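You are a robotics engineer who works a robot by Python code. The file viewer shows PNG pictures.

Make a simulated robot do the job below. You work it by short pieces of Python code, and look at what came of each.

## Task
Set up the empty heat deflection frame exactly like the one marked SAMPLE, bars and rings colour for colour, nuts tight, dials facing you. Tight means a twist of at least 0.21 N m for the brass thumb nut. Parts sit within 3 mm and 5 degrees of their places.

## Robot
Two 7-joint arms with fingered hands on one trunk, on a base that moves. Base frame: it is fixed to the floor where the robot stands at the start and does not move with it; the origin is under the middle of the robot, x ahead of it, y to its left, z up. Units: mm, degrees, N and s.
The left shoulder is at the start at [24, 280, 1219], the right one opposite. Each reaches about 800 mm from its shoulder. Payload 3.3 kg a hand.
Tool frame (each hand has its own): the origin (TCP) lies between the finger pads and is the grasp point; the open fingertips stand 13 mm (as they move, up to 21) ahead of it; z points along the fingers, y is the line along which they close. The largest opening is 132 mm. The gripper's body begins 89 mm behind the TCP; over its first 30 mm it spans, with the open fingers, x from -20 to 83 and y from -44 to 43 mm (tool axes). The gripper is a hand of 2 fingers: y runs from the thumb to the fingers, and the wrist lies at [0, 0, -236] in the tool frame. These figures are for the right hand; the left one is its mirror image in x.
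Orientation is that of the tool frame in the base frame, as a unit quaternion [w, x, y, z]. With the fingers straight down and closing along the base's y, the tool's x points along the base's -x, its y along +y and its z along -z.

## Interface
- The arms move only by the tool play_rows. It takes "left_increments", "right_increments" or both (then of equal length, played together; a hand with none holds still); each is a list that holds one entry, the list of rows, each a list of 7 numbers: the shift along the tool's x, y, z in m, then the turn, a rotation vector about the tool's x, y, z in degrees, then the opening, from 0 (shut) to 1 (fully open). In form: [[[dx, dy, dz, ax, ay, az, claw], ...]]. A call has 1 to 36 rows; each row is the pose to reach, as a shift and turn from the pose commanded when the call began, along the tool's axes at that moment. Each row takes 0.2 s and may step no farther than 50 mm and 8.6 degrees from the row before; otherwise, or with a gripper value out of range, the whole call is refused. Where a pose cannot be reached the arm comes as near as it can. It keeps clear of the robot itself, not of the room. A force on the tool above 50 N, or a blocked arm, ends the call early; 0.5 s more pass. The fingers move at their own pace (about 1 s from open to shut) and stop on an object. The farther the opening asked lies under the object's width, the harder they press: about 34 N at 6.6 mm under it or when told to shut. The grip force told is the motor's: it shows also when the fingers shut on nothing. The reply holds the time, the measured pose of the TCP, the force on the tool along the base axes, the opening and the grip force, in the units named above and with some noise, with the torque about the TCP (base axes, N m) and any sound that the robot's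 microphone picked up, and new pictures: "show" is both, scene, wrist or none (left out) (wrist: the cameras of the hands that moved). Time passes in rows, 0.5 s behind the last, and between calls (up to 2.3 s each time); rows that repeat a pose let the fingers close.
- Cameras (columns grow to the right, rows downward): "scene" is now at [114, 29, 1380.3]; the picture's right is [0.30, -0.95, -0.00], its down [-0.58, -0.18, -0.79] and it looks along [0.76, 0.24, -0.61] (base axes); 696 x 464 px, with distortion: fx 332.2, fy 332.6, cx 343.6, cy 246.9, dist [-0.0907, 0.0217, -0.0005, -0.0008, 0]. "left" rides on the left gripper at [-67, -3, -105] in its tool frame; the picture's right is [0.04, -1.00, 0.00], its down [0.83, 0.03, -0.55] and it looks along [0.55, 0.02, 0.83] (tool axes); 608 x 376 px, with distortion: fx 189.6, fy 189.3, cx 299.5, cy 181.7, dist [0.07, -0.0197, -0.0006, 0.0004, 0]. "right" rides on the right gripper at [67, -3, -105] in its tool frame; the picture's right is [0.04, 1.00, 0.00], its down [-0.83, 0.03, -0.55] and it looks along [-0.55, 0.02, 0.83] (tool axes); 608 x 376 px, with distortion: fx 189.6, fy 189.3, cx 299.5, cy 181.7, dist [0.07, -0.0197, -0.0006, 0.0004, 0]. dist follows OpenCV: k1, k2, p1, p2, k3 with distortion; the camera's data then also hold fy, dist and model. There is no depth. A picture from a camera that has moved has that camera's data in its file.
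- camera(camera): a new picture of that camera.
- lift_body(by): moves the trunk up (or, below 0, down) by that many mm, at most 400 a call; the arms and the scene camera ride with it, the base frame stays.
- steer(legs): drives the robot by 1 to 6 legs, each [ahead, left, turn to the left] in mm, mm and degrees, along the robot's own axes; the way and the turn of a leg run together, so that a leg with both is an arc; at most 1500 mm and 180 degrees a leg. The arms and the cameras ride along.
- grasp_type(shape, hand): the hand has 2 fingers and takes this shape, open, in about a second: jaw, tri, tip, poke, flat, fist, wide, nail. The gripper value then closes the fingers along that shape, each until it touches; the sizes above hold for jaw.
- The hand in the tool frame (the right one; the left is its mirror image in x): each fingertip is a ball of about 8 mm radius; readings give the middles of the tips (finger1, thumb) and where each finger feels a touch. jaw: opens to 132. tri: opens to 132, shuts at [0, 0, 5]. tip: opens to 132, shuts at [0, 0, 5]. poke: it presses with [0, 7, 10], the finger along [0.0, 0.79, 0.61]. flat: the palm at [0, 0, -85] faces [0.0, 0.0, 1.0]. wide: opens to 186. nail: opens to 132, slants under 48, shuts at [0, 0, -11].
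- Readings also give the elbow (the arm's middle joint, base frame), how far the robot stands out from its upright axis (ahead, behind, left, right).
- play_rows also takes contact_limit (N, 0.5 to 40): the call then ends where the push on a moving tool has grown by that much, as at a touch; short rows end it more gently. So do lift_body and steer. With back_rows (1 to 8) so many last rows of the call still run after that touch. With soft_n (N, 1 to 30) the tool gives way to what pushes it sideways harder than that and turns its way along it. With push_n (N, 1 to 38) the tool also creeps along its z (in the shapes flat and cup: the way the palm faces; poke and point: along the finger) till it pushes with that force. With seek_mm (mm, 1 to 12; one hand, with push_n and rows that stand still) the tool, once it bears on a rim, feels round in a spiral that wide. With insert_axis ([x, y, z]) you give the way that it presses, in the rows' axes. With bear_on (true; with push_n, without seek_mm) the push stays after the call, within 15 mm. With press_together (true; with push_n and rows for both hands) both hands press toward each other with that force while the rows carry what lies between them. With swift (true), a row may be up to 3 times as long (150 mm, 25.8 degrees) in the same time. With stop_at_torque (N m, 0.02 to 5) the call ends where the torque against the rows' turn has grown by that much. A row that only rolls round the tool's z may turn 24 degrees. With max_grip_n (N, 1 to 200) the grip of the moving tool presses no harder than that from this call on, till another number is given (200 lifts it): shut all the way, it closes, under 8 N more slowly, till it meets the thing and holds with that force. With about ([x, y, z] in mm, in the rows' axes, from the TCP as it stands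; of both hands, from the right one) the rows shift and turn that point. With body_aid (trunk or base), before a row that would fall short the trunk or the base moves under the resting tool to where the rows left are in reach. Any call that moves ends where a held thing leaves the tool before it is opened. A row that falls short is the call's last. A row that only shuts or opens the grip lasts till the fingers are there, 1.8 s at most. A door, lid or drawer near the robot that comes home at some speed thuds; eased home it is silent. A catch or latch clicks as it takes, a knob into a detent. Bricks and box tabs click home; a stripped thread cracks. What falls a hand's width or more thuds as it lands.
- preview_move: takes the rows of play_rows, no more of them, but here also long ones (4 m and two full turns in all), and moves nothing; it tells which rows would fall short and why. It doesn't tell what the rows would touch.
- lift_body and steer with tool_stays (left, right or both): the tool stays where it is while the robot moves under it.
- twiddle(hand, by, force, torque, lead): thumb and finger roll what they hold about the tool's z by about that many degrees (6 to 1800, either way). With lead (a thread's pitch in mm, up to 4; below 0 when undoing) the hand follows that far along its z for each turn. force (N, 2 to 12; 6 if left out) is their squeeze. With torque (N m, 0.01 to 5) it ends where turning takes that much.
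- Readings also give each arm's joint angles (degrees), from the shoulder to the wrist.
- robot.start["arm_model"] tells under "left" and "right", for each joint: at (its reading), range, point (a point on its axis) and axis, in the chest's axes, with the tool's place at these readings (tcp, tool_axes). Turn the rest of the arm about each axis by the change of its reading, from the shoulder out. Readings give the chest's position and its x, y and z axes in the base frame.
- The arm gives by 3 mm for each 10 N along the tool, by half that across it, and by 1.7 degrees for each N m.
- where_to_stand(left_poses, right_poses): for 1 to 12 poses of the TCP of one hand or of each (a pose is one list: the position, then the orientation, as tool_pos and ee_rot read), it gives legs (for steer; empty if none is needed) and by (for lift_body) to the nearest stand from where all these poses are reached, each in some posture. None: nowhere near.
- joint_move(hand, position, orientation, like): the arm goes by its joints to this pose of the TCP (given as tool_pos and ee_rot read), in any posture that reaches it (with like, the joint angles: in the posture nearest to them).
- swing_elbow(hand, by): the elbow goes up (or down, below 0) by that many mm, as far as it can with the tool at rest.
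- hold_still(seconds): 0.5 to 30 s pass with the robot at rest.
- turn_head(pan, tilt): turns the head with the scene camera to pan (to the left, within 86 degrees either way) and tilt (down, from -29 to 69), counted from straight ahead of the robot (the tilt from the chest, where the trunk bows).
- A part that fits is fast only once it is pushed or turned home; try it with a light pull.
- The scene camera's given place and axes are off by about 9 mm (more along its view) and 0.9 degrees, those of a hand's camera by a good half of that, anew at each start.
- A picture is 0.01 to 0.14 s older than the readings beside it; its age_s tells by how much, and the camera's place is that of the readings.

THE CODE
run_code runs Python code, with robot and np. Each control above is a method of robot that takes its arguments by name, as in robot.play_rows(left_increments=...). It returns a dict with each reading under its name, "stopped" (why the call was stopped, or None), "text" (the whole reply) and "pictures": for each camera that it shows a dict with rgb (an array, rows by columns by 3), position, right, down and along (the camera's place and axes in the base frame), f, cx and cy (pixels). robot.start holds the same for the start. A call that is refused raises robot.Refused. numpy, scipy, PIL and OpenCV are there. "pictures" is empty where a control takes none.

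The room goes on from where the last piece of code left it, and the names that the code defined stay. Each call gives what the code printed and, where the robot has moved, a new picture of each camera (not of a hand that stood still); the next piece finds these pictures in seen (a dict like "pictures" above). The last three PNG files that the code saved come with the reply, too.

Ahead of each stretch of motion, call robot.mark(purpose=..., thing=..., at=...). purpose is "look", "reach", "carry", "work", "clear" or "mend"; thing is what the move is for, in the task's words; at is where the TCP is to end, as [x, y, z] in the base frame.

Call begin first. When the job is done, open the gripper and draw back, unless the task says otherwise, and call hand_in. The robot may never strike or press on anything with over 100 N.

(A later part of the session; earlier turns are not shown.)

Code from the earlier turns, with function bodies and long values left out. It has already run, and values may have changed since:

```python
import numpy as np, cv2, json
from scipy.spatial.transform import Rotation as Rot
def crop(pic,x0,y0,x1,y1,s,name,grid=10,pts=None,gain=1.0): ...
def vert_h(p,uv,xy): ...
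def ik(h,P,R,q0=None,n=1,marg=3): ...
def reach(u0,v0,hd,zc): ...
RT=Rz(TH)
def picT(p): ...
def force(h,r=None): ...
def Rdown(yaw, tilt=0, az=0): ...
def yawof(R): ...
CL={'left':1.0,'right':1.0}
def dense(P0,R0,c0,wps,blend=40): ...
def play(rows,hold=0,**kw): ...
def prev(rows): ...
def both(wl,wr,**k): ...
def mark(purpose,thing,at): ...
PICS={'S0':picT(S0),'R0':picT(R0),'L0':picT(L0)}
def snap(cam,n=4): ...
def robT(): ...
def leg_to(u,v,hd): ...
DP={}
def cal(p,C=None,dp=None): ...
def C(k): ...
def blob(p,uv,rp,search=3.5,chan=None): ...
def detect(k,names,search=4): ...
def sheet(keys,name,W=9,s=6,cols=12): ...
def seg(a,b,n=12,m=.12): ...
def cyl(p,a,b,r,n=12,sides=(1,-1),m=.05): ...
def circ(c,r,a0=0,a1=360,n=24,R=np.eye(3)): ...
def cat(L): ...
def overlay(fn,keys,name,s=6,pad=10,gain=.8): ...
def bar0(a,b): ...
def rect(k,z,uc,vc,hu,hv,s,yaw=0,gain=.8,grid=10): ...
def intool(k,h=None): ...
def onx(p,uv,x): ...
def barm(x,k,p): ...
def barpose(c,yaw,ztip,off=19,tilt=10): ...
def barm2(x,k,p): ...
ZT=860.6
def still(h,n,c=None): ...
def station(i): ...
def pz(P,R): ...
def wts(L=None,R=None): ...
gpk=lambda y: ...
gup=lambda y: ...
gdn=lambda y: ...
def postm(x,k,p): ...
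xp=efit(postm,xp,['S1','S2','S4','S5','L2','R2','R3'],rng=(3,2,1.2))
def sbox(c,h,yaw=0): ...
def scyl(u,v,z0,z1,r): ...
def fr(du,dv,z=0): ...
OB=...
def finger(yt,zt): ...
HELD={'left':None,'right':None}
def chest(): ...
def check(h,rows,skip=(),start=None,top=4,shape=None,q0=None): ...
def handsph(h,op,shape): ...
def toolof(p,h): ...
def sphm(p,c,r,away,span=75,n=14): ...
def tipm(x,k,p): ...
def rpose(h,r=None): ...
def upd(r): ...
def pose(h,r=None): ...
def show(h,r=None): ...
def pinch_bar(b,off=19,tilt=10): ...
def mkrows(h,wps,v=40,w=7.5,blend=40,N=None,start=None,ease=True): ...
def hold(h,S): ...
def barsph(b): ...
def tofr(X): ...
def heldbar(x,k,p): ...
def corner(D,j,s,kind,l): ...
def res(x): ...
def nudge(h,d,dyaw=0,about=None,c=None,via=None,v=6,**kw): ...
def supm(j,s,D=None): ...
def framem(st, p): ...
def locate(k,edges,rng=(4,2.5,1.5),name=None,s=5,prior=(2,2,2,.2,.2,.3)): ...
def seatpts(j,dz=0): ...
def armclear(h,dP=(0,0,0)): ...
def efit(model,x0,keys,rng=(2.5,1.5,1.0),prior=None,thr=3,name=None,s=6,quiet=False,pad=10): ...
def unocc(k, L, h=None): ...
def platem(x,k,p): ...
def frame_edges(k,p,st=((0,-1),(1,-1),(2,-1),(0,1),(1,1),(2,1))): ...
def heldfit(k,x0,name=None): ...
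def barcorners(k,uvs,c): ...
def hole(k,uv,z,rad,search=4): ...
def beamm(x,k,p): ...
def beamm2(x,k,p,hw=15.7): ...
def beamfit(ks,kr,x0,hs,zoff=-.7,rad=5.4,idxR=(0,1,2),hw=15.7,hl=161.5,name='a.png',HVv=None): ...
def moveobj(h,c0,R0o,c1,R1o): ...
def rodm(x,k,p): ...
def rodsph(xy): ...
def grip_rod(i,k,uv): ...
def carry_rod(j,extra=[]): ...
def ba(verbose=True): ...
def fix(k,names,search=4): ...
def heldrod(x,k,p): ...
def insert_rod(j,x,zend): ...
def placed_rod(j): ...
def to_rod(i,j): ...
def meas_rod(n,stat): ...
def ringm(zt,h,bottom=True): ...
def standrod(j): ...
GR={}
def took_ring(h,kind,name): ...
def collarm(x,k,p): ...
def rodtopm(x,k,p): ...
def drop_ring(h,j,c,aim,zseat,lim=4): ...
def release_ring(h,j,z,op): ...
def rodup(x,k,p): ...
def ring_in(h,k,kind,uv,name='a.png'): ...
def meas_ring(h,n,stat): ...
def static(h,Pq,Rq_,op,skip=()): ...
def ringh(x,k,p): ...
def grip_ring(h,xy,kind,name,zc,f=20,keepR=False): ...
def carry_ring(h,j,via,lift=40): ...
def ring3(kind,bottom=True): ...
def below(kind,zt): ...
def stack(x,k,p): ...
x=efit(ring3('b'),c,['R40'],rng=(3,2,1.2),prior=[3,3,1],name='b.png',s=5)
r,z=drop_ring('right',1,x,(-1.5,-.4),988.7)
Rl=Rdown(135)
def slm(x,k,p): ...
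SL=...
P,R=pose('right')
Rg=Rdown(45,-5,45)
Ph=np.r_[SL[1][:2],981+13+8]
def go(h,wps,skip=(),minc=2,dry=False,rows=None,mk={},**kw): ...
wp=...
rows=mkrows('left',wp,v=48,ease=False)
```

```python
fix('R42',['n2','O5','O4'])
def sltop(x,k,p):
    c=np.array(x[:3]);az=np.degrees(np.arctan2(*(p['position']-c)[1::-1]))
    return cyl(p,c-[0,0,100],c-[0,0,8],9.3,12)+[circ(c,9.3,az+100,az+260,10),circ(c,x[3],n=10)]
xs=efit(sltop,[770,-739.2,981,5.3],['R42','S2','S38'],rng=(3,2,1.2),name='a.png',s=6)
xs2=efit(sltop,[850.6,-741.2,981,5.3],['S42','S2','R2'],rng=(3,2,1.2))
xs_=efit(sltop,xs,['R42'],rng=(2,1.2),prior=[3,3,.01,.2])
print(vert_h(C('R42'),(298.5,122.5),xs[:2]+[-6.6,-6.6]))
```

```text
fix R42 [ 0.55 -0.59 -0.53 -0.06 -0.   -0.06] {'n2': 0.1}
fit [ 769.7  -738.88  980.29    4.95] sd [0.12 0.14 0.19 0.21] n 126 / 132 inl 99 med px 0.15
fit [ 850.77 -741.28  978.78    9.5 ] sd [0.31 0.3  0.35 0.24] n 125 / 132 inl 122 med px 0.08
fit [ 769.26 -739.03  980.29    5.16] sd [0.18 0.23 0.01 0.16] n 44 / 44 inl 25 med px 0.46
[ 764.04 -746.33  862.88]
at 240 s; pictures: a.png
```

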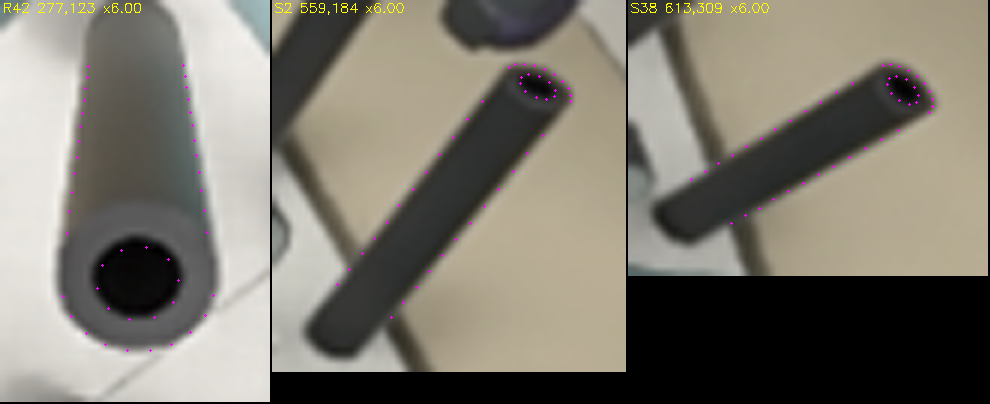

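```python
def sltop(x,k,p):
    c=np.array(x[:3]);az=np.degrees(np.arctan2(*(p['position']-c)[1::-1]))
    return cyl(p,c-[0,0,100],c-[0,0,8],x[4],12)+[circ(c,x[4],az+100,az+260,10),circ(c,x[3],n=10)]
xs=efit(sltop,[*xs[:2],979.5,5.5,9.9],['R42'],rng=(2.5,1.2),prior=[3,3,.01,.5,.5]);SR=xs[4]
assert 9.3<SR<10.4
def grip_sleeve(k,xs,name):
    P,R=pose('right');xy=xs[:2]-DP.get(k,np.zeros(6))[:2];Pg=np.r_[xy,979.5-26]-R@[0,0,4.6]
    go('right',[(Pg+[0,0,38],R),(Pg,R)],mk=dict(v=15,w=3,blend=4),skip=[name])
    r=play(still('right',2,0),max_grip_n=12);print(r.get('right_touch'),r['right_fingertips']);assert 13<r['right_opening']<22
    OB.pop(name);P,R=pose('right');hold('right',[[*xy,z,10] for z in np.linspace(873.5,969.5,14)]);GR['in']=R.T@(np.r_[xy,979.5]-P);GR['ax']=R.T@[0,0,1]
grip_sleeve('R42',xs,'sl1')
P,R=pose('right');Ph=np.r_[xp[2:4],1116+10+116]-R@GR['in'];mark('carry','spacer sleeve',Ph)
wp=[(P+[0,0,70],R,0,18),([765,-640,1150],R,0,40),([715,-490,Ph[2]+8],R,0,40),(Ph,R,0,20)]
r=go('right',wp,skip=[('held','table')],mk=dict(blend=35),hold=2,minc=5);print(r.get('right_mean force'))
PICS['R43']=snap('right');PICS['S43']=snap('scene');fix('R43',['O5','O4','O3','n2','n1','y1','g1','D1']);fix('S43',['O1','O2','y1','n1','O5'],3)
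crop(PICS['R43'],230,70,370,250,6,'a.png',gain=1.3);crop(PICS['S43'],490,240,680,390,6,'b.png',gain=1.2)
```

```text
fit [ 769.54 -739.33  979.5     5.45   10.03] sd [0.09 0.1  0.01 0.1  0.07] n 44 / 44 inl 44 med px 0.09
clear: hand/dial2 32@5, hand/sl2 37@5, hand/rackF 52@5, hand/table 84@5 | rows 5 ik 0.1 q [80, 67, -128, 54, -51, 20, -34]
right P [ 771.58 -736.96  957.27] (read [-0.6  0.2  0.3] ) yaw 44.87 zax [-3.35 -3.18] F [-0.05 -0.22 -0.4 ] open 36.0 grip 0.2 q [79, 68, -126, 55, -51, 19, -35] stop None
   off [ 2.31  1.52 -0.82] touch None elbow [ 625. -652. 1375.]
right P [ 771.35 -737.15  956.92] (read [-0.6  0.2  0.4] ) yaw 44.88 zax [-3.4 -3.2] F [-0.41  0.45  0.3 ] open 14.4 grip 6.9 q [79, 68, -126, 55, -51, 19, -35] stop None
[[2.2, 11.0, 5.3], [2.1, -9.7, 5.2]] [[0.4, 15.7, 4.2], [0.1, -14.2, 4.7]]
clear: held/post1 11@19, held/dial2 30@7, hand/dial2 37@1, hand/sl2 37@1 | rows 19 ik 9.6 q [144, 48, -130, 138, -70, 29, 52]
right hand would fall short: row 9, 10, 11, 12, 13, 14, 15, 16 (row 9: joint 3, 5 at its end (1 is at the shoulder); short by 19.0 mm and 0.0 degrees; another posture of the arm reaches the last pose; with body_aid the robot looks for a place from which the rows are in reach)
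Traceback (most recent call last):
  File "code101", line 15, in <module>
    r=go('right',wp,skip=[('held','table')],mk=dict(blend=35),hold=2,minc=5);print(r.get('right_mean force'))
  File "code99", line 7, in go
    if not ok or c<minc:raise RuntimeError('not played')
                        ^^^^^^^^^^^^^^^^^^^^^^^^^^^^^^^^
RuntimeError: not played
at 244 s; pictures: scene, right
```

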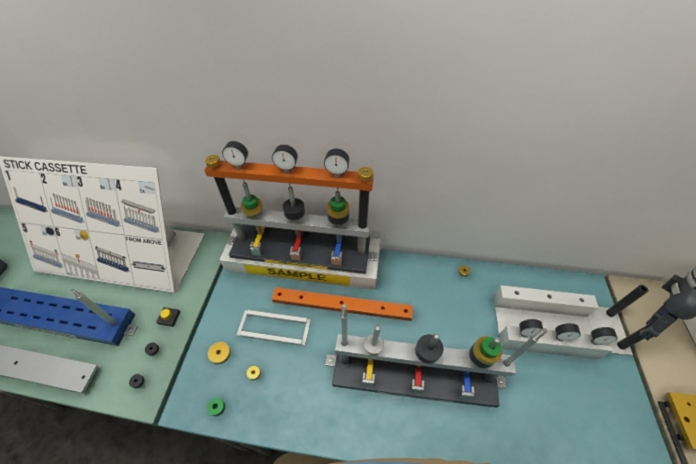

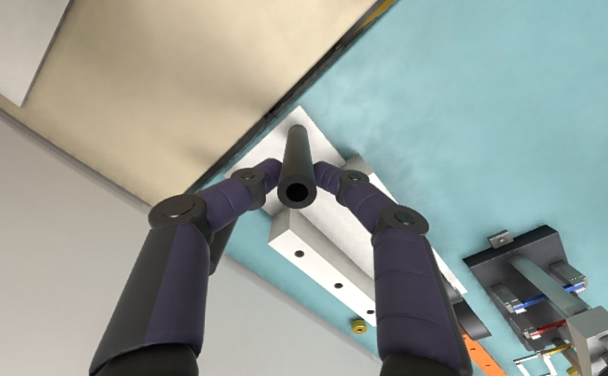

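```python
PICS['R44']=snap('right');P,R=pose('right')
x=efit(sltop,[*xs[:2],979.5,5.45,10.03],['R44'],rng=(3,2,1.2),prior=[3,3,.01,.05,.05]);tip=P+R@[0,0,4.6];print('axis minus tips',x[:2]-tip[:2])
mark('mend','spacer sleeve',P+np.r_[x[:2]-tip[:2],0])
d=np.r_[x[:2]-tip[:2],0];dt=R.T@d/1000;dt[1]=0
r=play({'right':[[0,0,0,0,0,0,.2],[*dt*.6,0,0,0,.2],[*dt,0,0,0,.2],[*dt,0,0,0,.2],[*dt,0,0,0,0],[*dt,0,0,0,0]]},max_grip_n=14);print(r.get('right_touch'),r['right_fingertips'])
PICS['R44']=snap('right');P,R=pose('right')
x=efit(sltop,[*x[:2],979.5,5.45,10.03],['R44'],rng=(3,2,1.2),prior=[3,3,.01,.05,.05]);xy=x[:2];print('axis minus tips',xy-(P+R@[0,0,4.6])[:2])
hold('right',[[*xy,z,10] for z in np.linspace(873.5,969.5,14)]);GR['in']=R.T@(np.r_[xy,979.5]-P);GR['ax']=R.T@[0,0,1]
Ph=np.r_[xp[2:4],1116+10+116]-R@GR['in']
for via in([([770,-600,1095],R,0,40),([745,-460,1125],R,0,40),([712,-415,Ph[2]+4],R,0,35)],[([780,-600,1095],R,0,40),([755,-420,1130],R,0,40),([715,-400,Ph[2]+4],R,0,35)]):
    wp=[(P+[0,0,70],R,0,18)]+via+[(Ph,R,0,20)]
    ok=go('right',wp,skip=[('held','table')],mk=dict(blend=30),dry=True,minc=5);print(ok)
    if ok:break
```

```text
fit [ 769.72 -738.78  979.5     5.48   10.05] sd [0.08 0.08 0.01 0.04 0.04] n 44 / 44 inl 44 med px 0.17
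axis minus tips [-1.36 -1.38]
right P [ 770.12 -737.69  956.72] (read [-0.5 -0.4  0.1] ) yaw 44.97 zax [-3.37 -3.22] F [0.14 0.02 0.7 ] open 15.1 grip 6.0 q [79, 68, -126, 55, -51, 19, -35] stop None
[[1.2, 9.9, 4.4], [1.6, -9.6, 5.3]] [[0.4, 15.7, 4.2], [-0.1, -14.2, 5.8]]
fit [ 769.89 -737.88  979.5     5.47   10.06] sd [0.11 0.11 0.01 0.05 0.05] n 44 / 44 inl 33 med px 0.42
axis minus tips [0.04 0.07]
clear: held/dial2 1@7, held/post1 11@19, held/dial1 30@9, hand/dial2 37@1 | rows 19 ik 0.2 q [132, 53, -112, 139, -82, 29, 52]
False
clear: held/dial2 5@7, held/post1 11@20, held/dial1 32@9, hand/dial2 37@1 | rows 20 ik 0.1 q [131, 53, -111, 139, -83, 29, 52]
False
at 246 s; pictures: scene
```

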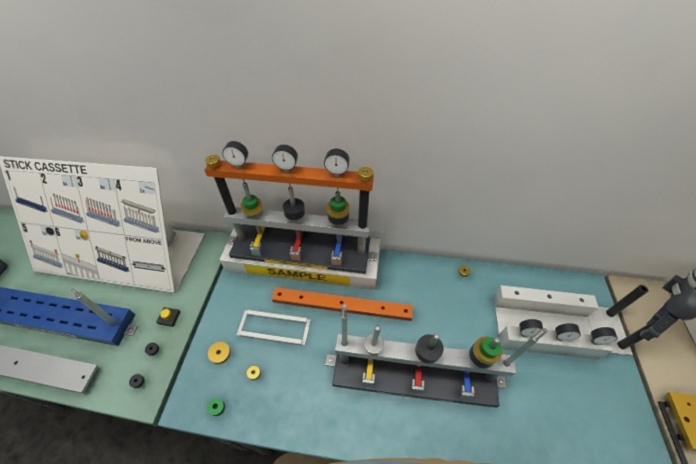

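```python
wp=[(P+[0,0,30],R,0,12),(P+[2,0,112],R,0,30),([790,-620,1102],R,0,40),([755,-425,1130],R,0,40),([715,-402,Ph[2]+4],R,0,35),(Ph,R,0,20)]
mark('carry','spacer sleeve',Ph)
r=go('right',wp,skip=[('held','table')],mk=dict(blend=30),hold=2,minc=5);print(r.get('right_mean force'))
PICS['R43']=snap('right');PICS['S43']=snap('scene');fix('R43',['O5','O4','O3','n2','n1','y1','g1','D1']);fix('S43',['O1','O2','y1','n1','O5'],3)
crop(PICS['R43'],230,70,370,250,6,'a.png',gain=1.3);crop(PICS['S43'],490,240,680,390,6,'b.png',gain=1.2)
```

```text
clear: held/post1 11@21, held/dial2 29@8, hand/dial2 37@1, hand/sl2 38@1 | rows 21 ik 0.2 q [131, 53, -111, 139, -83, 29, 52]
right P [ 663.85 -417.56 1220.36] (read [ 1.  -0.4 -2.7] ) yaw 44.93 zax [-3.4  -3.16] F [-0.6   0.21 -0.6 ] open 12.9 grip 6.4 q [140, 52, -122, 141, -76, 29, 53] stop None
   off [-2.07  0.49  1.13] touch [[2.2, 9.6, 5.7], [2.5, -10.0, 5.2]] elbow [ 625. -602. 1560.]
[0.11, 0.1, -0.38]
fix R43 [-0.22  0.67 -0.6  -0.01 -0.03 -0.06] {'O4': 1.0, 'O3': 0.0, 'g1': 0.3, 'D1': 0.1}
fix S43 [ 0.02 -0.01  0.   -0.01 -0.01 -0.  ] {'O1': 0.0, 'O2': 0.1, 'y1': 0.0, 'n1': 0.1, 'O5': 0.0}
at 252 s; pictures: scene, right, a.png, b.png
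```

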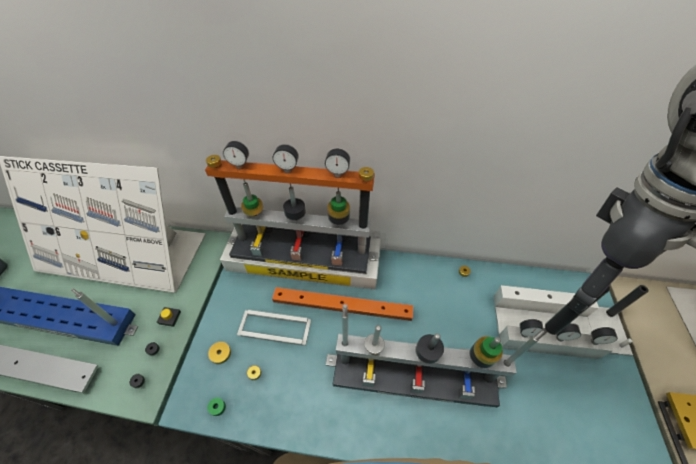

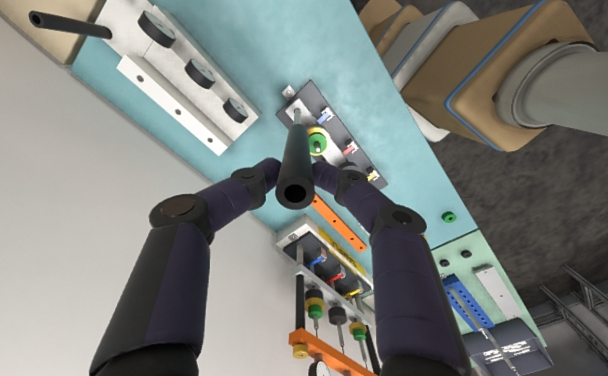

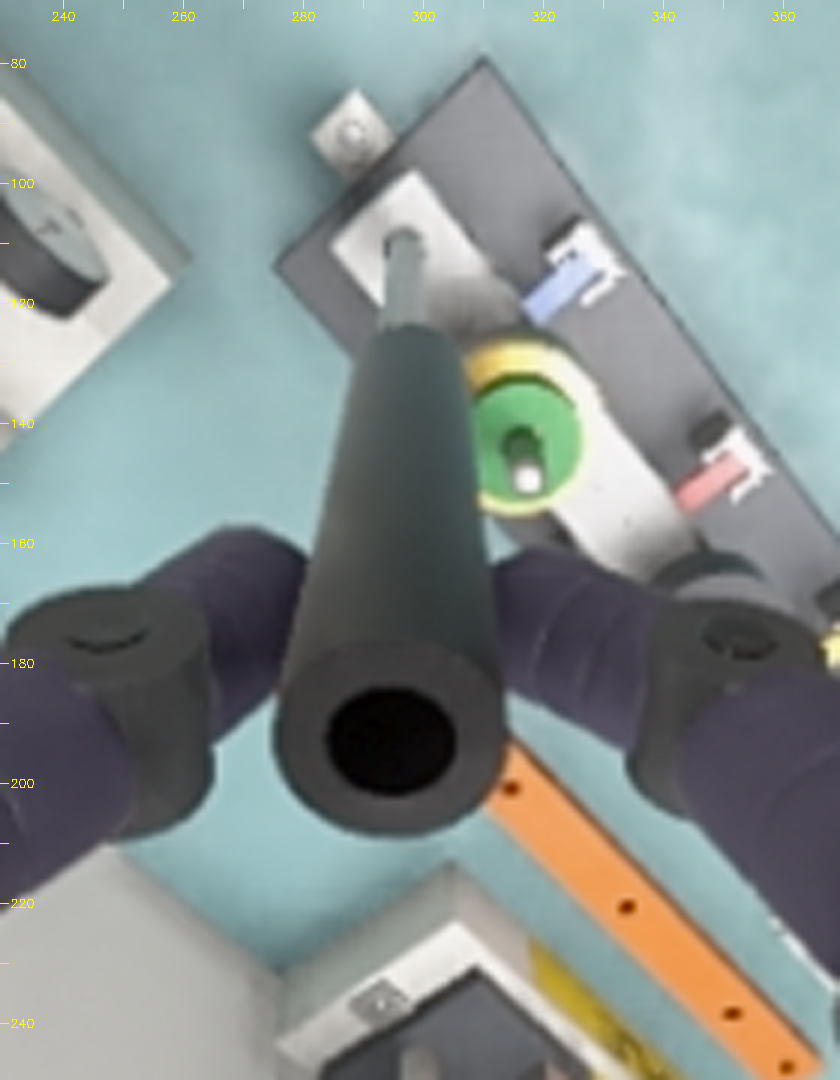

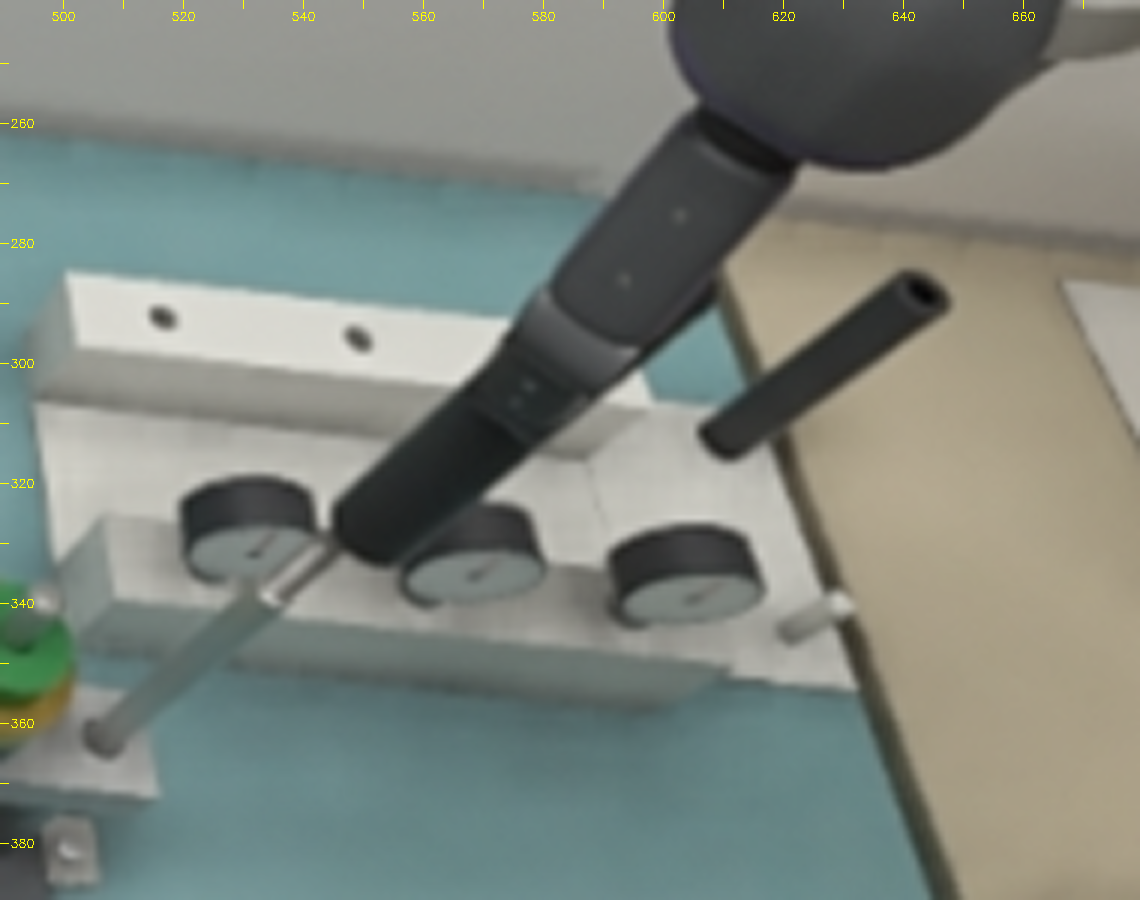

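```python
def heldsl(post):
    def m(x,k,p):
        c=np.array(x[:3]);d=np.array([x[3]/57.3,x[4]/57.3,1]);d/=np.linalg.norm(d);Rr_=Rot.align_vectors([d],[[0,0,1]])[0].as_matrix();az=np.degrees(np.arctan2(*(p['position']-c)[1::-1]))
        if k[0]=='S':return cyl(p,c-d*112,c-d*75,9.8,8)+[circ(c-d*116,9.8,az-70,az+70,10,Rr_)]
        L=cyl(p,c-d*112,c-d*45,10.03,10)+[circ(c,10.03,az+100,az+260,10,Rr_),circ(c,5.46,n=10,R=Rr_),circ(c-d*116,10.03,az-60,az+60,8,Rr_)]+cyl(p,(*post,978),(*post,1030),4.75,8)
        return [(X-x[5:8],T) for X,T in L]
    return m
def meas_sl(kr,ks,post):
    P,R=pose('right');c=P+DP[kr][:3]+R@GR['in'];a=R@GR['ax']*57.3
    x=efit(heldsl(post),[*c,a[0],a[1],0,0,0],[kr,ks],rng=(4,2.5,1.2),prior=[3,3,2,2,2,.7,.7,.7],name='a.png',s=6)
    d=np.array([x[3]/57.3,x[4]/57.3,1]);print('top-post',x[:2]-post,'bottom-post',(x[:3]-116*d)-[*post,0]);return x
x=meas_sl('R43','S43',xp[2:4])
```

```text
fit [ 662.89 -420.27 1245.09    0.21   -0.44    0.35   -0.88    1.43] sd [0.32 0.31 0.52 0.14 0.14 0.25 0.29 0.56] n 89 / 90 inl 76 med px 0.22
top-post [-2.8  -2.03] bottom-post [  -3.23   -1.14 1129.09]
at 252 s; pictures: a.png
```

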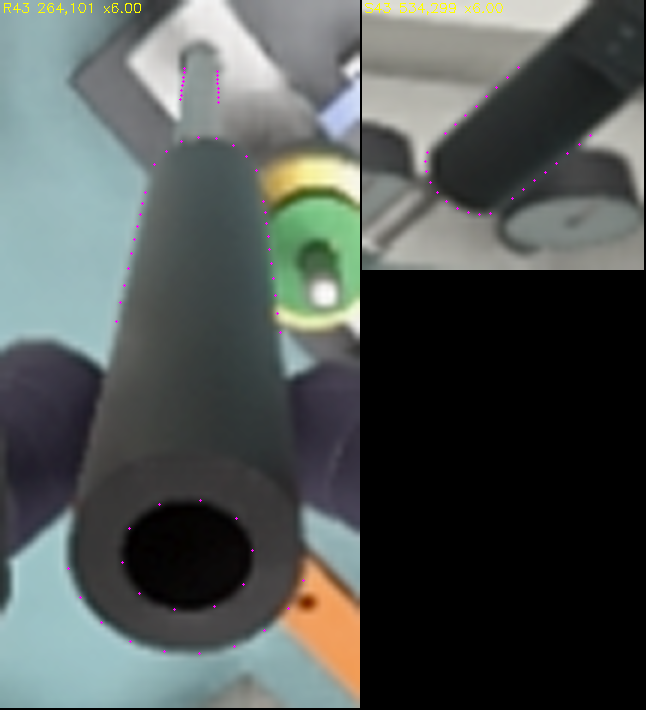

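```python
def heldsl(post):
    def m(x,k,p):
        c=np.array(x[:3]);d=np.array([x[3]/57.3,x[4]/57.3,1]);d/=np.linalg.norm(d);Rr_=Rot.align_vectors([d],[[0,0,1]])[0].as_matrix();az=np.degrees(np.arctan2(*(p['position']-c)[1::-1]));Ls,rs=x[8],x[9]
        if k[0]=='S':return cyl(p,c-d*112,c-d*75,rs-.1,8)+[circ(c-d*Ls,rs-.1,az-70,az+70,8,Rr_)]
        L=cyl(p,c-d*112,c-d*45,rs,14)+[circ(c,10.03,az+100,az+260,10,Rr_),circ(c,5.46,n=10,R=Rr_),circ(c-d*Ls,rs,az-60,az+60,8,Rr_)]+cyl(p,(*post,978),(*post,1030),4.75,8)
        return [(X-x[5:8],T) for X,T in L]
    return m
def meas_sl(kr,ks,post):
    P,R=pose('right');c=P+DP[kr][:3]+R@GR['in'];a=R@GR['ax']*57.3
    x=efit(heldsl(post),[*c,a[0],a[1],0,0,0,116,9.8],[kr,ks],rng=(4,2.5,1.2),prior=[3,3,1.5,2,2,.7,.7,.7,2,.4],name='a.png',s=7)
    d=np.array([x[3]/57.3,x[4]/57.3,1]);print('top-post',x[:2]-post,'bottom-post',(x[:3]-x[8]*d)-[*post,0]);return x
x=meas_sl('R43','S43',xp[2:4])
```

```text
fit [ 663.35 -419.47 1243.47    0.59   -0.11    0.73   -0.17   -0.04  113.71    9.72] sd [0.3  0.33 0.69 0.16 0.15 0.25 0.29 0.61 0.81 0.08] n 96 / 96 inl 81 med px 0.09
top-post [-2.33 -1.24] bottom-post [  -3.51   -1.02 1129.76]
at 252 s; pictures: a.png
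```

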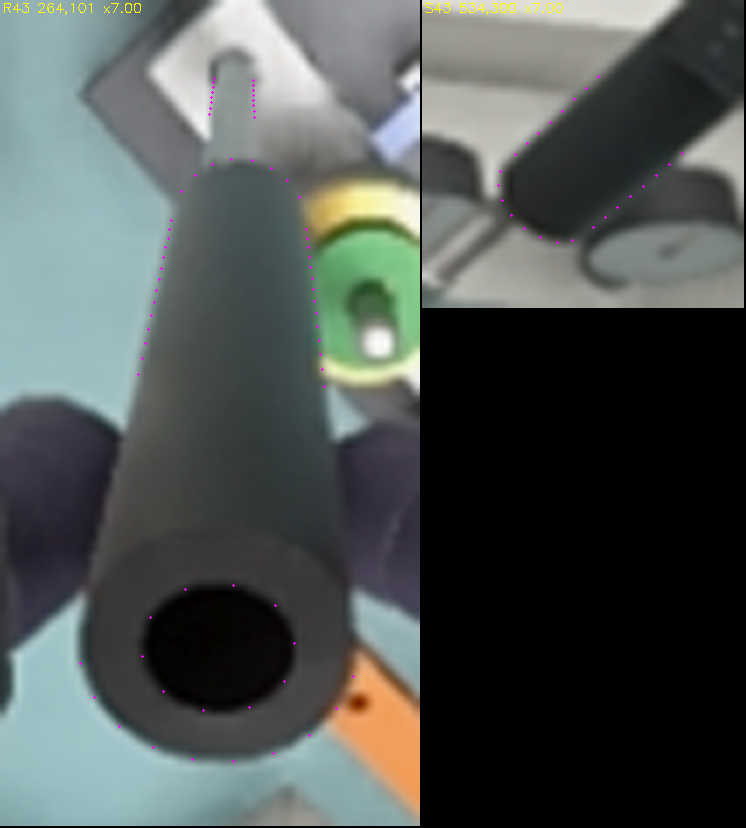

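```python
def insert_sl(x,post,i):
    d=np.array([x[3]/57.3,x[4]/57.3,1]);d/=np.linalg.norm(d);Rr_=Rot.align_vectors([d],[[0,0,1]])[0].as_matrix();bot=x[:3]-x[8]*d;P=pose('right')[0]
    P1,R1=moveobj('right',bot,Rr_,[*post,1121],np.eye(3));dz=lambda z:P1+[0,0,z-1121]
    r=go('right',[(P1,R1,0,3.5),(dz(1108),R1,0,3),(dz(980),R1,0,8),(dz(968),R1,0,2.5)],mk=dict(w=.7,blend=2),skip=[('held',n) for n in('post%d'%i,'gray')],contact_limit=2.5)
    z=1121+pose('right')[0][2]-P1[2];print('sleeve bottom now',z);return r,z
r,z=insert_sl(x,xp[2:4],1)
```

```text
clear: hand/post1 1@24, held/postlo1 15@30, held/K2_988 17@29, held/K2_1008 17@29 | rows 30 ik 0.1 q [108, 47, -132, 132, -64, -6, 49]
Traceback (most recent call last):
  File "code106", line 7, in <module>
    r,z=insert_sl(x,xp[2:4],1)
        ~~~~~~~~~^^^^^^^^^^^^^
  File "code106", line 5, in insert_sl
    r=go('right',[(P1,R1,0,3.5),(dz(1108),R1,0,3),(dz(980),R1,0,8),(dz(968),R1,0,2.5)],mk=dict(w=.7,blend=2),skip=[('held',n) for n in('post%d'%i,'gray')],contact_limit=2.5)
  File "code99", line 7, in go
    if not ok or c<minc:raise RuntimeError('not played')
                        ^^^^^^^^^^^^^^^^^^^^^^^^^^^^^^^^
RuntimeError: not played
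at 252 s; pictures: scene
```

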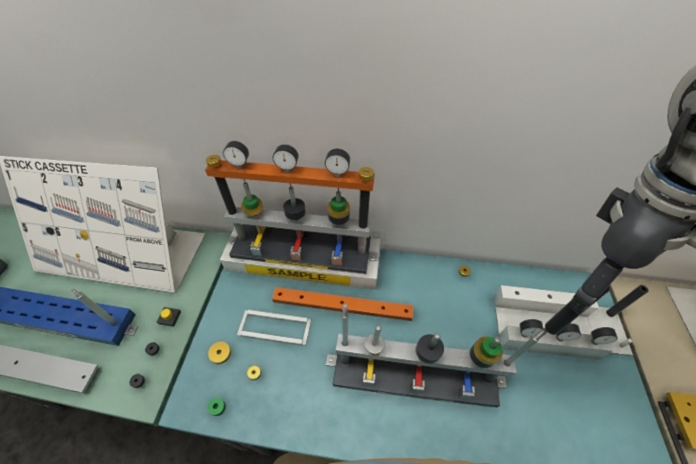

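```python
def insert_sl(x,post,i):
    d=np.array([x[3]/57.3,x[4]/57.3,1]);d/=np.linalg.norm(d);Rr_=Rot.align_vectors([d],[[0,0,1]])[0].as_matrix();bot=x[:3]-x[8]*d;P=pose('right')[0]
    P1,R1=moveobj('right',bot,Rr_,[*post,1121],np.eye(3));dz=lambda z:P1+[0,0,z-1121]
    r=go('right',[(P1,R1,0,3.5),(dz(1108),R1,0,3),(dz(980),R1,0,8),(dz(968),R1,0,2.5)],mk=dict(w=.7,blend=2),skip=['post%d'%i,('held','gray')],contact_limit=2.5)
    z=1121+pose('right')[0][2]-P1[2];print('sleeve bottom now',z);return r,z
r,z=insert_sl(x,xp[2:4],1)
```

```text
clear: held/postlo1 15@30, held/K2_988 17@29, held/K2_1008 17@29, held/C2 22@29 | rows 30 ik 0.1 q [108, 47, -132, 132, -64, -6, 49]
right P [ 666.77 -416.55 1071.64] (read [-0.3  0.2 -1.1] ) yaw 44.95 zax [-2.84 -3.14] F [ 0.67  0.36 -1.7 ] open 13.2 grip 9.1 q [109, 49, -128, 135, -67, -4, 50] stop stopped in row 26 (right hand): the force on the tool changed by as much as was asked; the commanded pose now lies on the row's line, as far along as the tool got
   off [ 0.34 -0.19 13.04] touch [[1.7, 10.4, 5.0], [1.3, -8.9, 5.4]] elbow [ 682. -582. 1468.]
sleeve bottom now 981.0435398238408
at 259 s; pictures: scene, right
```

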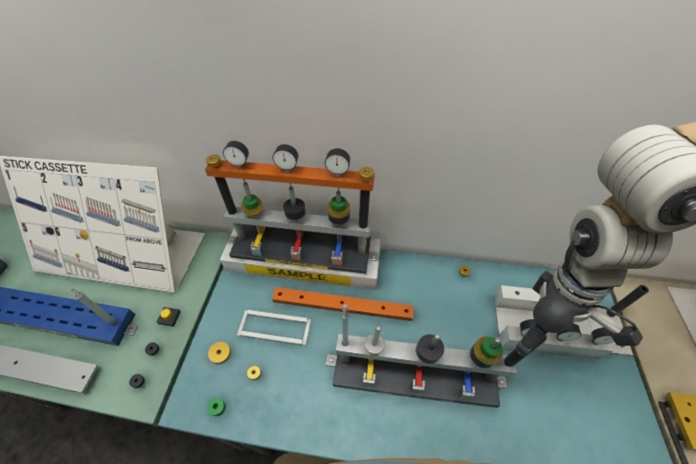

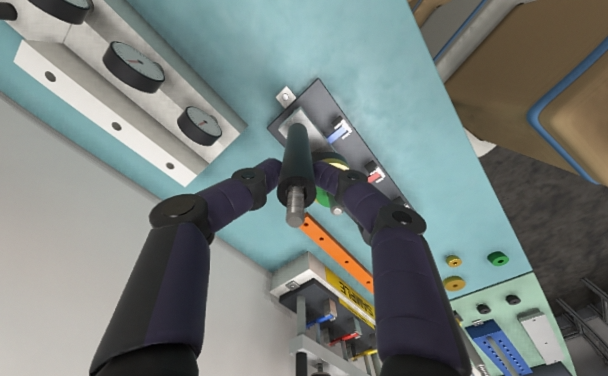

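```python
P,R=pose('right');r=go('right',[(P+[0,0,-13],R,0,3)],skip=['post1',('held','gray')],contact_limit=4.5);z+=pose('right')[0][2]-P[2];print(z)
if z<975:
    mark('clear','spacer sleeve',pose('right')[0]+[0,0,75]);r=play(still('right',2,34/132));HELD['right']=None;OB['SL1']=scyl(*xp[2:4],971,1086,10)
    PICS['R45']=snap('right');PICS['S45']=snap('scene');fix('R45',['O5','O4','O3','n2','n1','y1','g1','D1'])
    crop(PICS['R45'],240,90,360,250,6,'a.png',gain=1.4)
```

```text
clear: held/postlo1 15@6, held/K2_988 17@1, held/K2_1008 17@1, held/C2 22@2 | rows 6 ik 0.0 q [106, 49, -129, 132, -66, -6, 49]
right P [ 667.74 -417.6  1060.98] (read [-0.2  1.7 -1.5] ) yaw 44.97 zax [-2.87 -3.2 ] F [2.45 2.14 1.2 ] open 13.6 grip 13.8 q [105, 50, -127, 133, -68, -7, 49] stop stopped in row 6 (right hand): the force on the tool changed by as much as was asked; the commanded pose now lies on the row's line, as far along as the tool got
   off [ 0.97 -1.06  2.33] touch [[2.3, 9.6, 4.7], [2.5, -9.3, 4.5]] elbow [ 686. -581. 1458.]
970.3762992718869
right P [ 667.52 -417.8  1059.23] (read [ 0.  -1.  -0.3] ) yaw 44.85 zax [-2.87 -3.13] F [ 0.58 -0.07  0.1 ] open 34.6 grip 0.0 q [105, 50, -127, 133, -68, -7, 49] stop None
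fix R45 [-0.71  0.48  0.05 -0.    0.01  0.07] {'O5': 1.3, 'O4': 0.1, 'O3': 0.1, 'n1': 0.1, 'y1': 0.5, 'g1': 0.1, 'D1': 0.0}
at 262 s; pictures: scene, right, a.png
```

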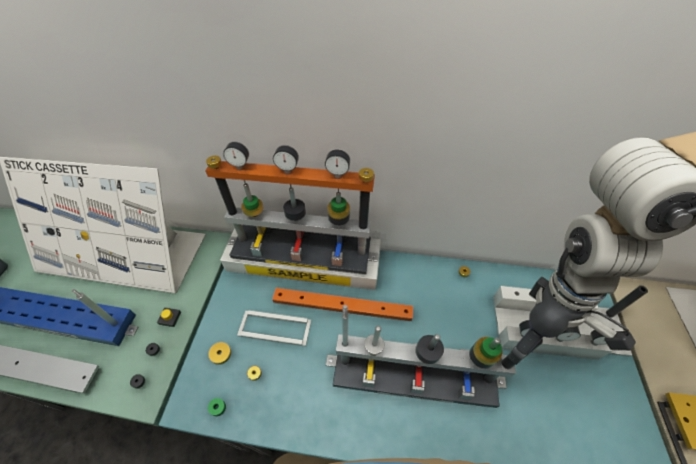

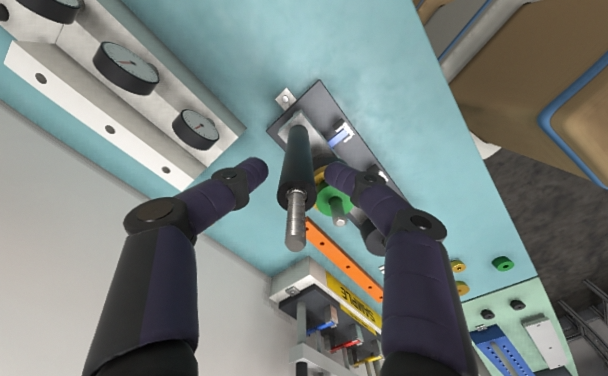

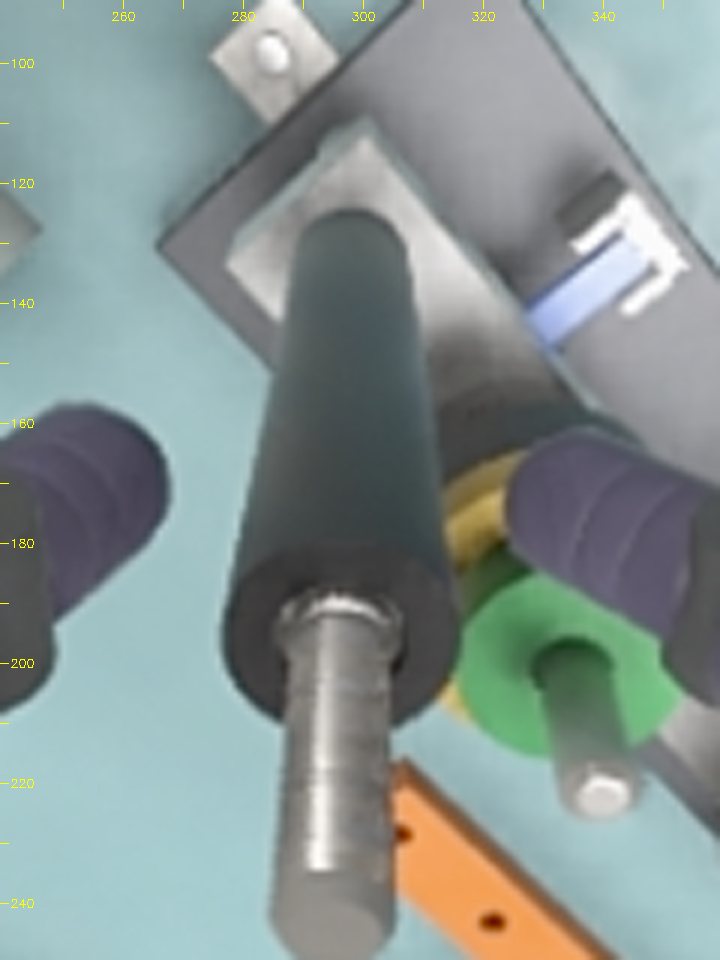

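```python
P,R=pose('right');Rg=Rdown(30);SL[2]=np.array([850.7,-741.3]);OB['sl2']=scyl(*SL[2],ZT,980,10);Ph=np.r_[SL[2],1002+50];mark('reach','spacer sleeve',Ph-[0,0,50])
wp=[(P+[0,0,76],R,34/132,25),([740,-480,1135],Rdown(40),34/132,38),([825,-680,1075],Rg,36/132,44),(Ph,Rg,36/132,25)]
r=go('right',wp,mk=dict(blend=25),skip=['SL1'],minc=5)
r=upd(robot.lift_body(by=-50));show('right')
PICS['R46']=snap('right');xs=efit(sltop,[*SL[2],979.5,5.45,10.03],['R46'],rng=(6,3,1.2),prior=[4,4,.01,.1,.1],name='a.png')
```

```text
clear: hand/post1 3@4, hand/R2 23@1, hand/K2_1020 24@1, hand/K2_1008 33@1 | rows 15 ik 0.2 q [88, 52, -147, 24, -54, 50, -24]
Traceback (most recent call last):
  File "code109", line 4, in <module>
    r=go('right',wp,mk=dict(blend=25),skip=['SL1'],minc=5)
  File "code99", line 7, in go
    if not ok or c<minc:raise RuntimeError('not played')
                        ^^^^^^^^^^^^^^^^^^^^^^^^^^^^^^^^
RuntimeError: not played
at 262 s; pictures: scene
```

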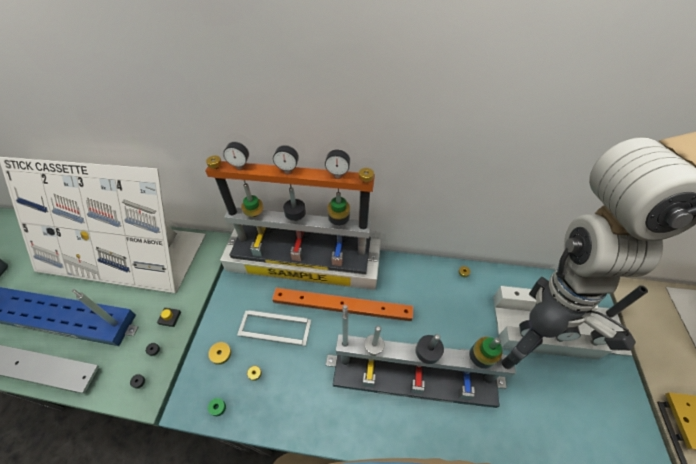

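```python
wp=[(P+[3,3,88],R,34/132,25),([745,-480,1138],Rdown(40),34/132,38),([825,-680,1075],Rg,36/132,44),(Ph,Rg,36/132,25)]
r=go('right',wp,mk=dict(blend=20),skip=['SL1'],minc=5)
r=upd(robot.lift_body(by=-50));show('right')
PICS['R46']=snap('right');xs=efit(sltop,[*SL[2],979.5,5.45,10.03],['R46'],rng=(6,3,1.2),prior=[4,4,.01,.1,.1],name='a.png')
```

```text
clear: hand/post1 11@4, hand/R2 23@1, hand/K2_1020 24@1, hand/K2_1008 33@1 | rows 16 ik 0.2 q [88, 52, -147, 24, -54, 50, -24]
right P [ 851.9  -739.54 1055.58] (read [-0.2 -0.7 -0.5] ) yaw 29.9 zax [-0.06 -0.28] F [0.14 0.66 0.  ] open 35.6 grip 0.0 q [88, 52, -141, 23, -61, 46, -31] stop None
   off [1.2  1.76 3.58] touch None elbow [ 676. -597. 1388.]
right P [ 851.68 -739.26 1005.83] (read [-1.9 -0.6 -0.6] ) yaw 29.87 zax [-0.06 -0.21] F [ 0.65 -0.64 -0.5 ] open 35.6 grip 0.0 q [89, 53, -142, 25, -60, 46, -29] stop None
fit [ 849.76 -739.36  979.5     5.45   10.  ] sd [0.11 0.08 0.01 0.07 0.06] n 44 / 44 inl 43 med px 0.07
at 268 s; pictures: scene, right, left, a.png
```

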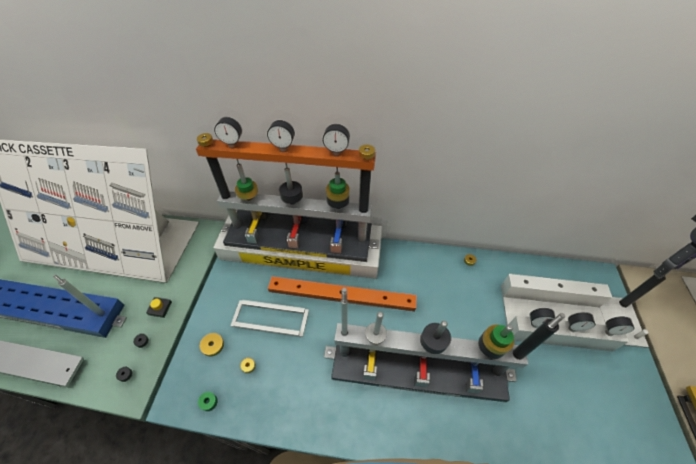

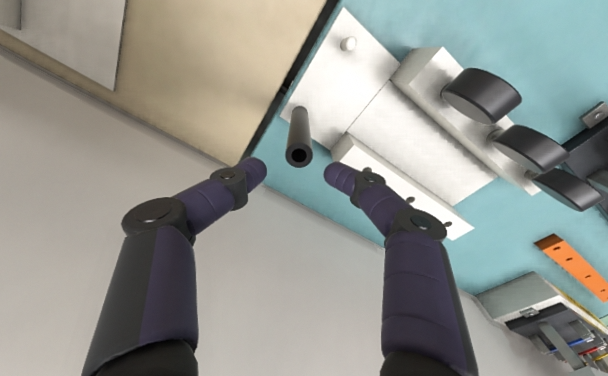

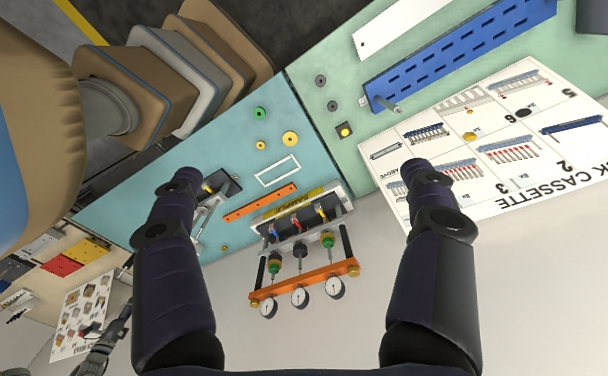

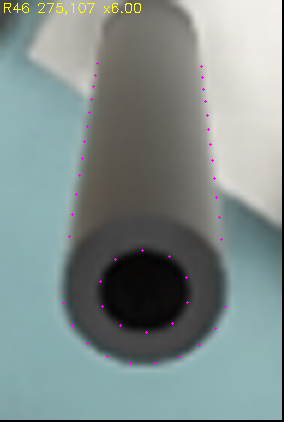

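```python
import inspect
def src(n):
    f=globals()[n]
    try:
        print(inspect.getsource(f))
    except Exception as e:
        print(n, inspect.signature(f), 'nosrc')
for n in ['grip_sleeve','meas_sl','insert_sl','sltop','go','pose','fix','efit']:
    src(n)
print(list(OB.keys()))
print(HELD, GR, CL)
```

```text
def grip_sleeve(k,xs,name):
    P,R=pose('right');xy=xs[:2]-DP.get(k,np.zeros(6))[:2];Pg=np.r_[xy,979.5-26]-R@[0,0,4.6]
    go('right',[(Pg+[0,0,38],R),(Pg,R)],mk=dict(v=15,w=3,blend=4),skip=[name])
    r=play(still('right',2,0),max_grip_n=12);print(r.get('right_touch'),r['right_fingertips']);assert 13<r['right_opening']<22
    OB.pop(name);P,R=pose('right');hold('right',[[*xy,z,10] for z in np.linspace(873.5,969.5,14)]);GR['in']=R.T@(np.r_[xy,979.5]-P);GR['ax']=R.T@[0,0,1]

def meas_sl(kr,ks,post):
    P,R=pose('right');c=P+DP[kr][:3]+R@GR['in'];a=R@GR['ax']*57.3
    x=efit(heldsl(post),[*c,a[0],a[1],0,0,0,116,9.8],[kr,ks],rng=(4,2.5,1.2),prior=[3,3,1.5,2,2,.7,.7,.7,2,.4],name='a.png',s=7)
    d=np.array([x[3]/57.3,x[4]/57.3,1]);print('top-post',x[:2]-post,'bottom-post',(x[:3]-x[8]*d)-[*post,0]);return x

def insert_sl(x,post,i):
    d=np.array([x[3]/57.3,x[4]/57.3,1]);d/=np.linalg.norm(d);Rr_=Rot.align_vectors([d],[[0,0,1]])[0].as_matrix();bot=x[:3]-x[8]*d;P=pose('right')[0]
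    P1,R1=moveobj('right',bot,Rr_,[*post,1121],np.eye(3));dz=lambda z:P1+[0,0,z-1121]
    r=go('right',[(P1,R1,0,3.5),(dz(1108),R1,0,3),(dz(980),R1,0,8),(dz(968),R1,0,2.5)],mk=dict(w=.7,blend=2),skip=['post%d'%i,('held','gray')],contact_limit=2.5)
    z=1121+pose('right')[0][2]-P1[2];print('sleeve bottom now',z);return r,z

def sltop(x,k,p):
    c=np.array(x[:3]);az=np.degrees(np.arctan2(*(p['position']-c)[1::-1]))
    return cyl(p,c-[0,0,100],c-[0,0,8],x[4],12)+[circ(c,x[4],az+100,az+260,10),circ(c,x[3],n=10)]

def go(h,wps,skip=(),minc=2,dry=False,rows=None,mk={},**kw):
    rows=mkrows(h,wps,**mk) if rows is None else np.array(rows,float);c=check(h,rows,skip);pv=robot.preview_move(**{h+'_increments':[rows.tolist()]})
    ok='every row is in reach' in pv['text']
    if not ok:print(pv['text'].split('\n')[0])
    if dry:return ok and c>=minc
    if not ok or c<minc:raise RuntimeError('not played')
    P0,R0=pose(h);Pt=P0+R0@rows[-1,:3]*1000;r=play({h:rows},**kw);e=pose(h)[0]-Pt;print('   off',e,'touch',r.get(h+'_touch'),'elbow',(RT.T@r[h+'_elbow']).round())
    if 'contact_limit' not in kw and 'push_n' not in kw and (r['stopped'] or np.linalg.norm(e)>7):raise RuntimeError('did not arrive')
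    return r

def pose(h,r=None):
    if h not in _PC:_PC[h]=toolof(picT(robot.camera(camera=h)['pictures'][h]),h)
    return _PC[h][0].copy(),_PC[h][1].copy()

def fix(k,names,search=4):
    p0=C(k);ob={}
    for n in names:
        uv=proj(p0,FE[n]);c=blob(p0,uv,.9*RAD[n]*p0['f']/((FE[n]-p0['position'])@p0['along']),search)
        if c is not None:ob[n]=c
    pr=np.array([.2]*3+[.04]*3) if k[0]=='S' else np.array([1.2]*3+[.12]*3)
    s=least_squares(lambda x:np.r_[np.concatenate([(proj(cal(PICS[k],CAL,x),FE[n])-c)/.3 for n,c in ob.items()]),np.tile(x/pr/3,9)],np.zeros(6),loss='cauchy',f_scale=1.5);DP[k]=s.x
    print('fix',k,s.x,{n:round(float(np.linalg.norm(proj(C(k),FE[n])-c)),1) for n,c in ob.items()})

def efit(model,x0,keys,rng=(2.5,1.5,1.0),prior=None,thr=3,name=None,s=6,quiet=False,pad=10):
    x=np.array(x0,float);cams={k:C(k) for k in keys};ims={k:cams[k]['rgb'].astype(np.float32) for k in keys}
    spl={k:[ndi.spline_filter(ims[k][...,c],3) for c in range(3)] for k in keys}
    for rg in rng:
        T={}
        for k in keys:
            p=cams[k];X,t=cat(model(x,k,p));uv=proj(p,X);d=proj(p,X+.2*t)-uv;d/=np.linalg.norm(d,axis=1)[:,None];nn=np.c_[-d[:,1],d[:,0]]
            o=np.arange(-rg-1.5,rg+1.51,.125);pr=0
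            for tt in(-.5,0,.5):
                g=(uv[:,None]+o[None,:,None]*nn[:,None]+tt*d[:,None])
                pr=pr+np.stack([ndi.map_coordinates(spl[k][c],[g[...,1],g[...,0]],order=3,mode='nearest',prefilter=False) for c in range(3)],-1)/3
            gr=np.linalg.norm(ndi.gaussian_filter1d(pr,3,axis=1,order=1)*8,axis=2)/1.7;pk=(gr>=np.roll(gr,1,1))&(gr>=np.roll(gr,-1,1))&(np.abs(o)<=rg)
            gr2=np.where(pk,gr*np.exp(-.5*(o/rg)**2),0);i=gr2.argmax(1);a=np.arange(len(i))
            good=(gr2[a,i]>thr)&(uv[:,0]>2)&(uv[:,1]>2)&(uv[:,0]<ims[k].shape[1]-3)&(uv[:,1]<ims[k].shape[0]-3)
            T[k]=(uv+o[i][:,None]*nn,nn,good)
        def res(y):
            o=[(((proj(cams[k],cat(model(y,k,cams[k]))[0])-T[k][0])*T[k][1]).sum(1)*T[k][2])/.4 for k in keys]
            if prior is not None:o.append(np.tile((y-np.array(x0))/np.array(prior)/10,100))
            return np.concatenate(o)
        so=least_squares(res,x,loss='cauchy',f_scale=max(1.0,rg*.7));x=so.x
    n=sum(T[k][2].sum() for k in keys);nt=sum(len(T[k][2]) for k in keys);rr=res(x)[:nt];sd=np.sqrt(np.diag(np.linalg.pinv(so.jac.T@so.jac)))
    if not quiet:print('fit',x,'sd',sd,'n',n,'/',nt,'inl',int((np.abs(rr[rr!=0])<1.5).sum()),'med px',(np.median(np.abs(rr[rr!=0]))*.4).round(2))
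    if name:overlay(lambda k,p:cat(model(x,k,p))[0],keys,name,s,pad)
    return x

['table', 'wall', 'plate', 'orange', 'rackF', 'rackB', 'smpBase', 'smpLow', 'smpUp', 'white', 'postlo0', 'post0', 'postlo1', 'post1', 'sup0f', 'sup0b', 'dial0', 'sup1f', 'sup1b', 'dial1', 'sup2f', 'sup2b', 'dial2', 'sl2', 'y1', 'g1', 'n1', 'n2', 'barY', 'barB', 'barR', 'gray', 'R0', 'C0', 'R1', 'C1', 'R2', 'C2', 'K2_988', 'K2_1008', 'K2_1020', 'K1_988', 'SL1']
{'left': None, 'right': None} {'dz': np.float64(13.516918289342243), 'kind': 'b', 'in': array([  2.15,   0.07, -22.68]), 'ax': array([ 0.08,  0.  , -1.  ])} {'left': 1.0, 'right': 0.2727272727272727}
at 268 s; pictures: none, as the robot has not moved
```

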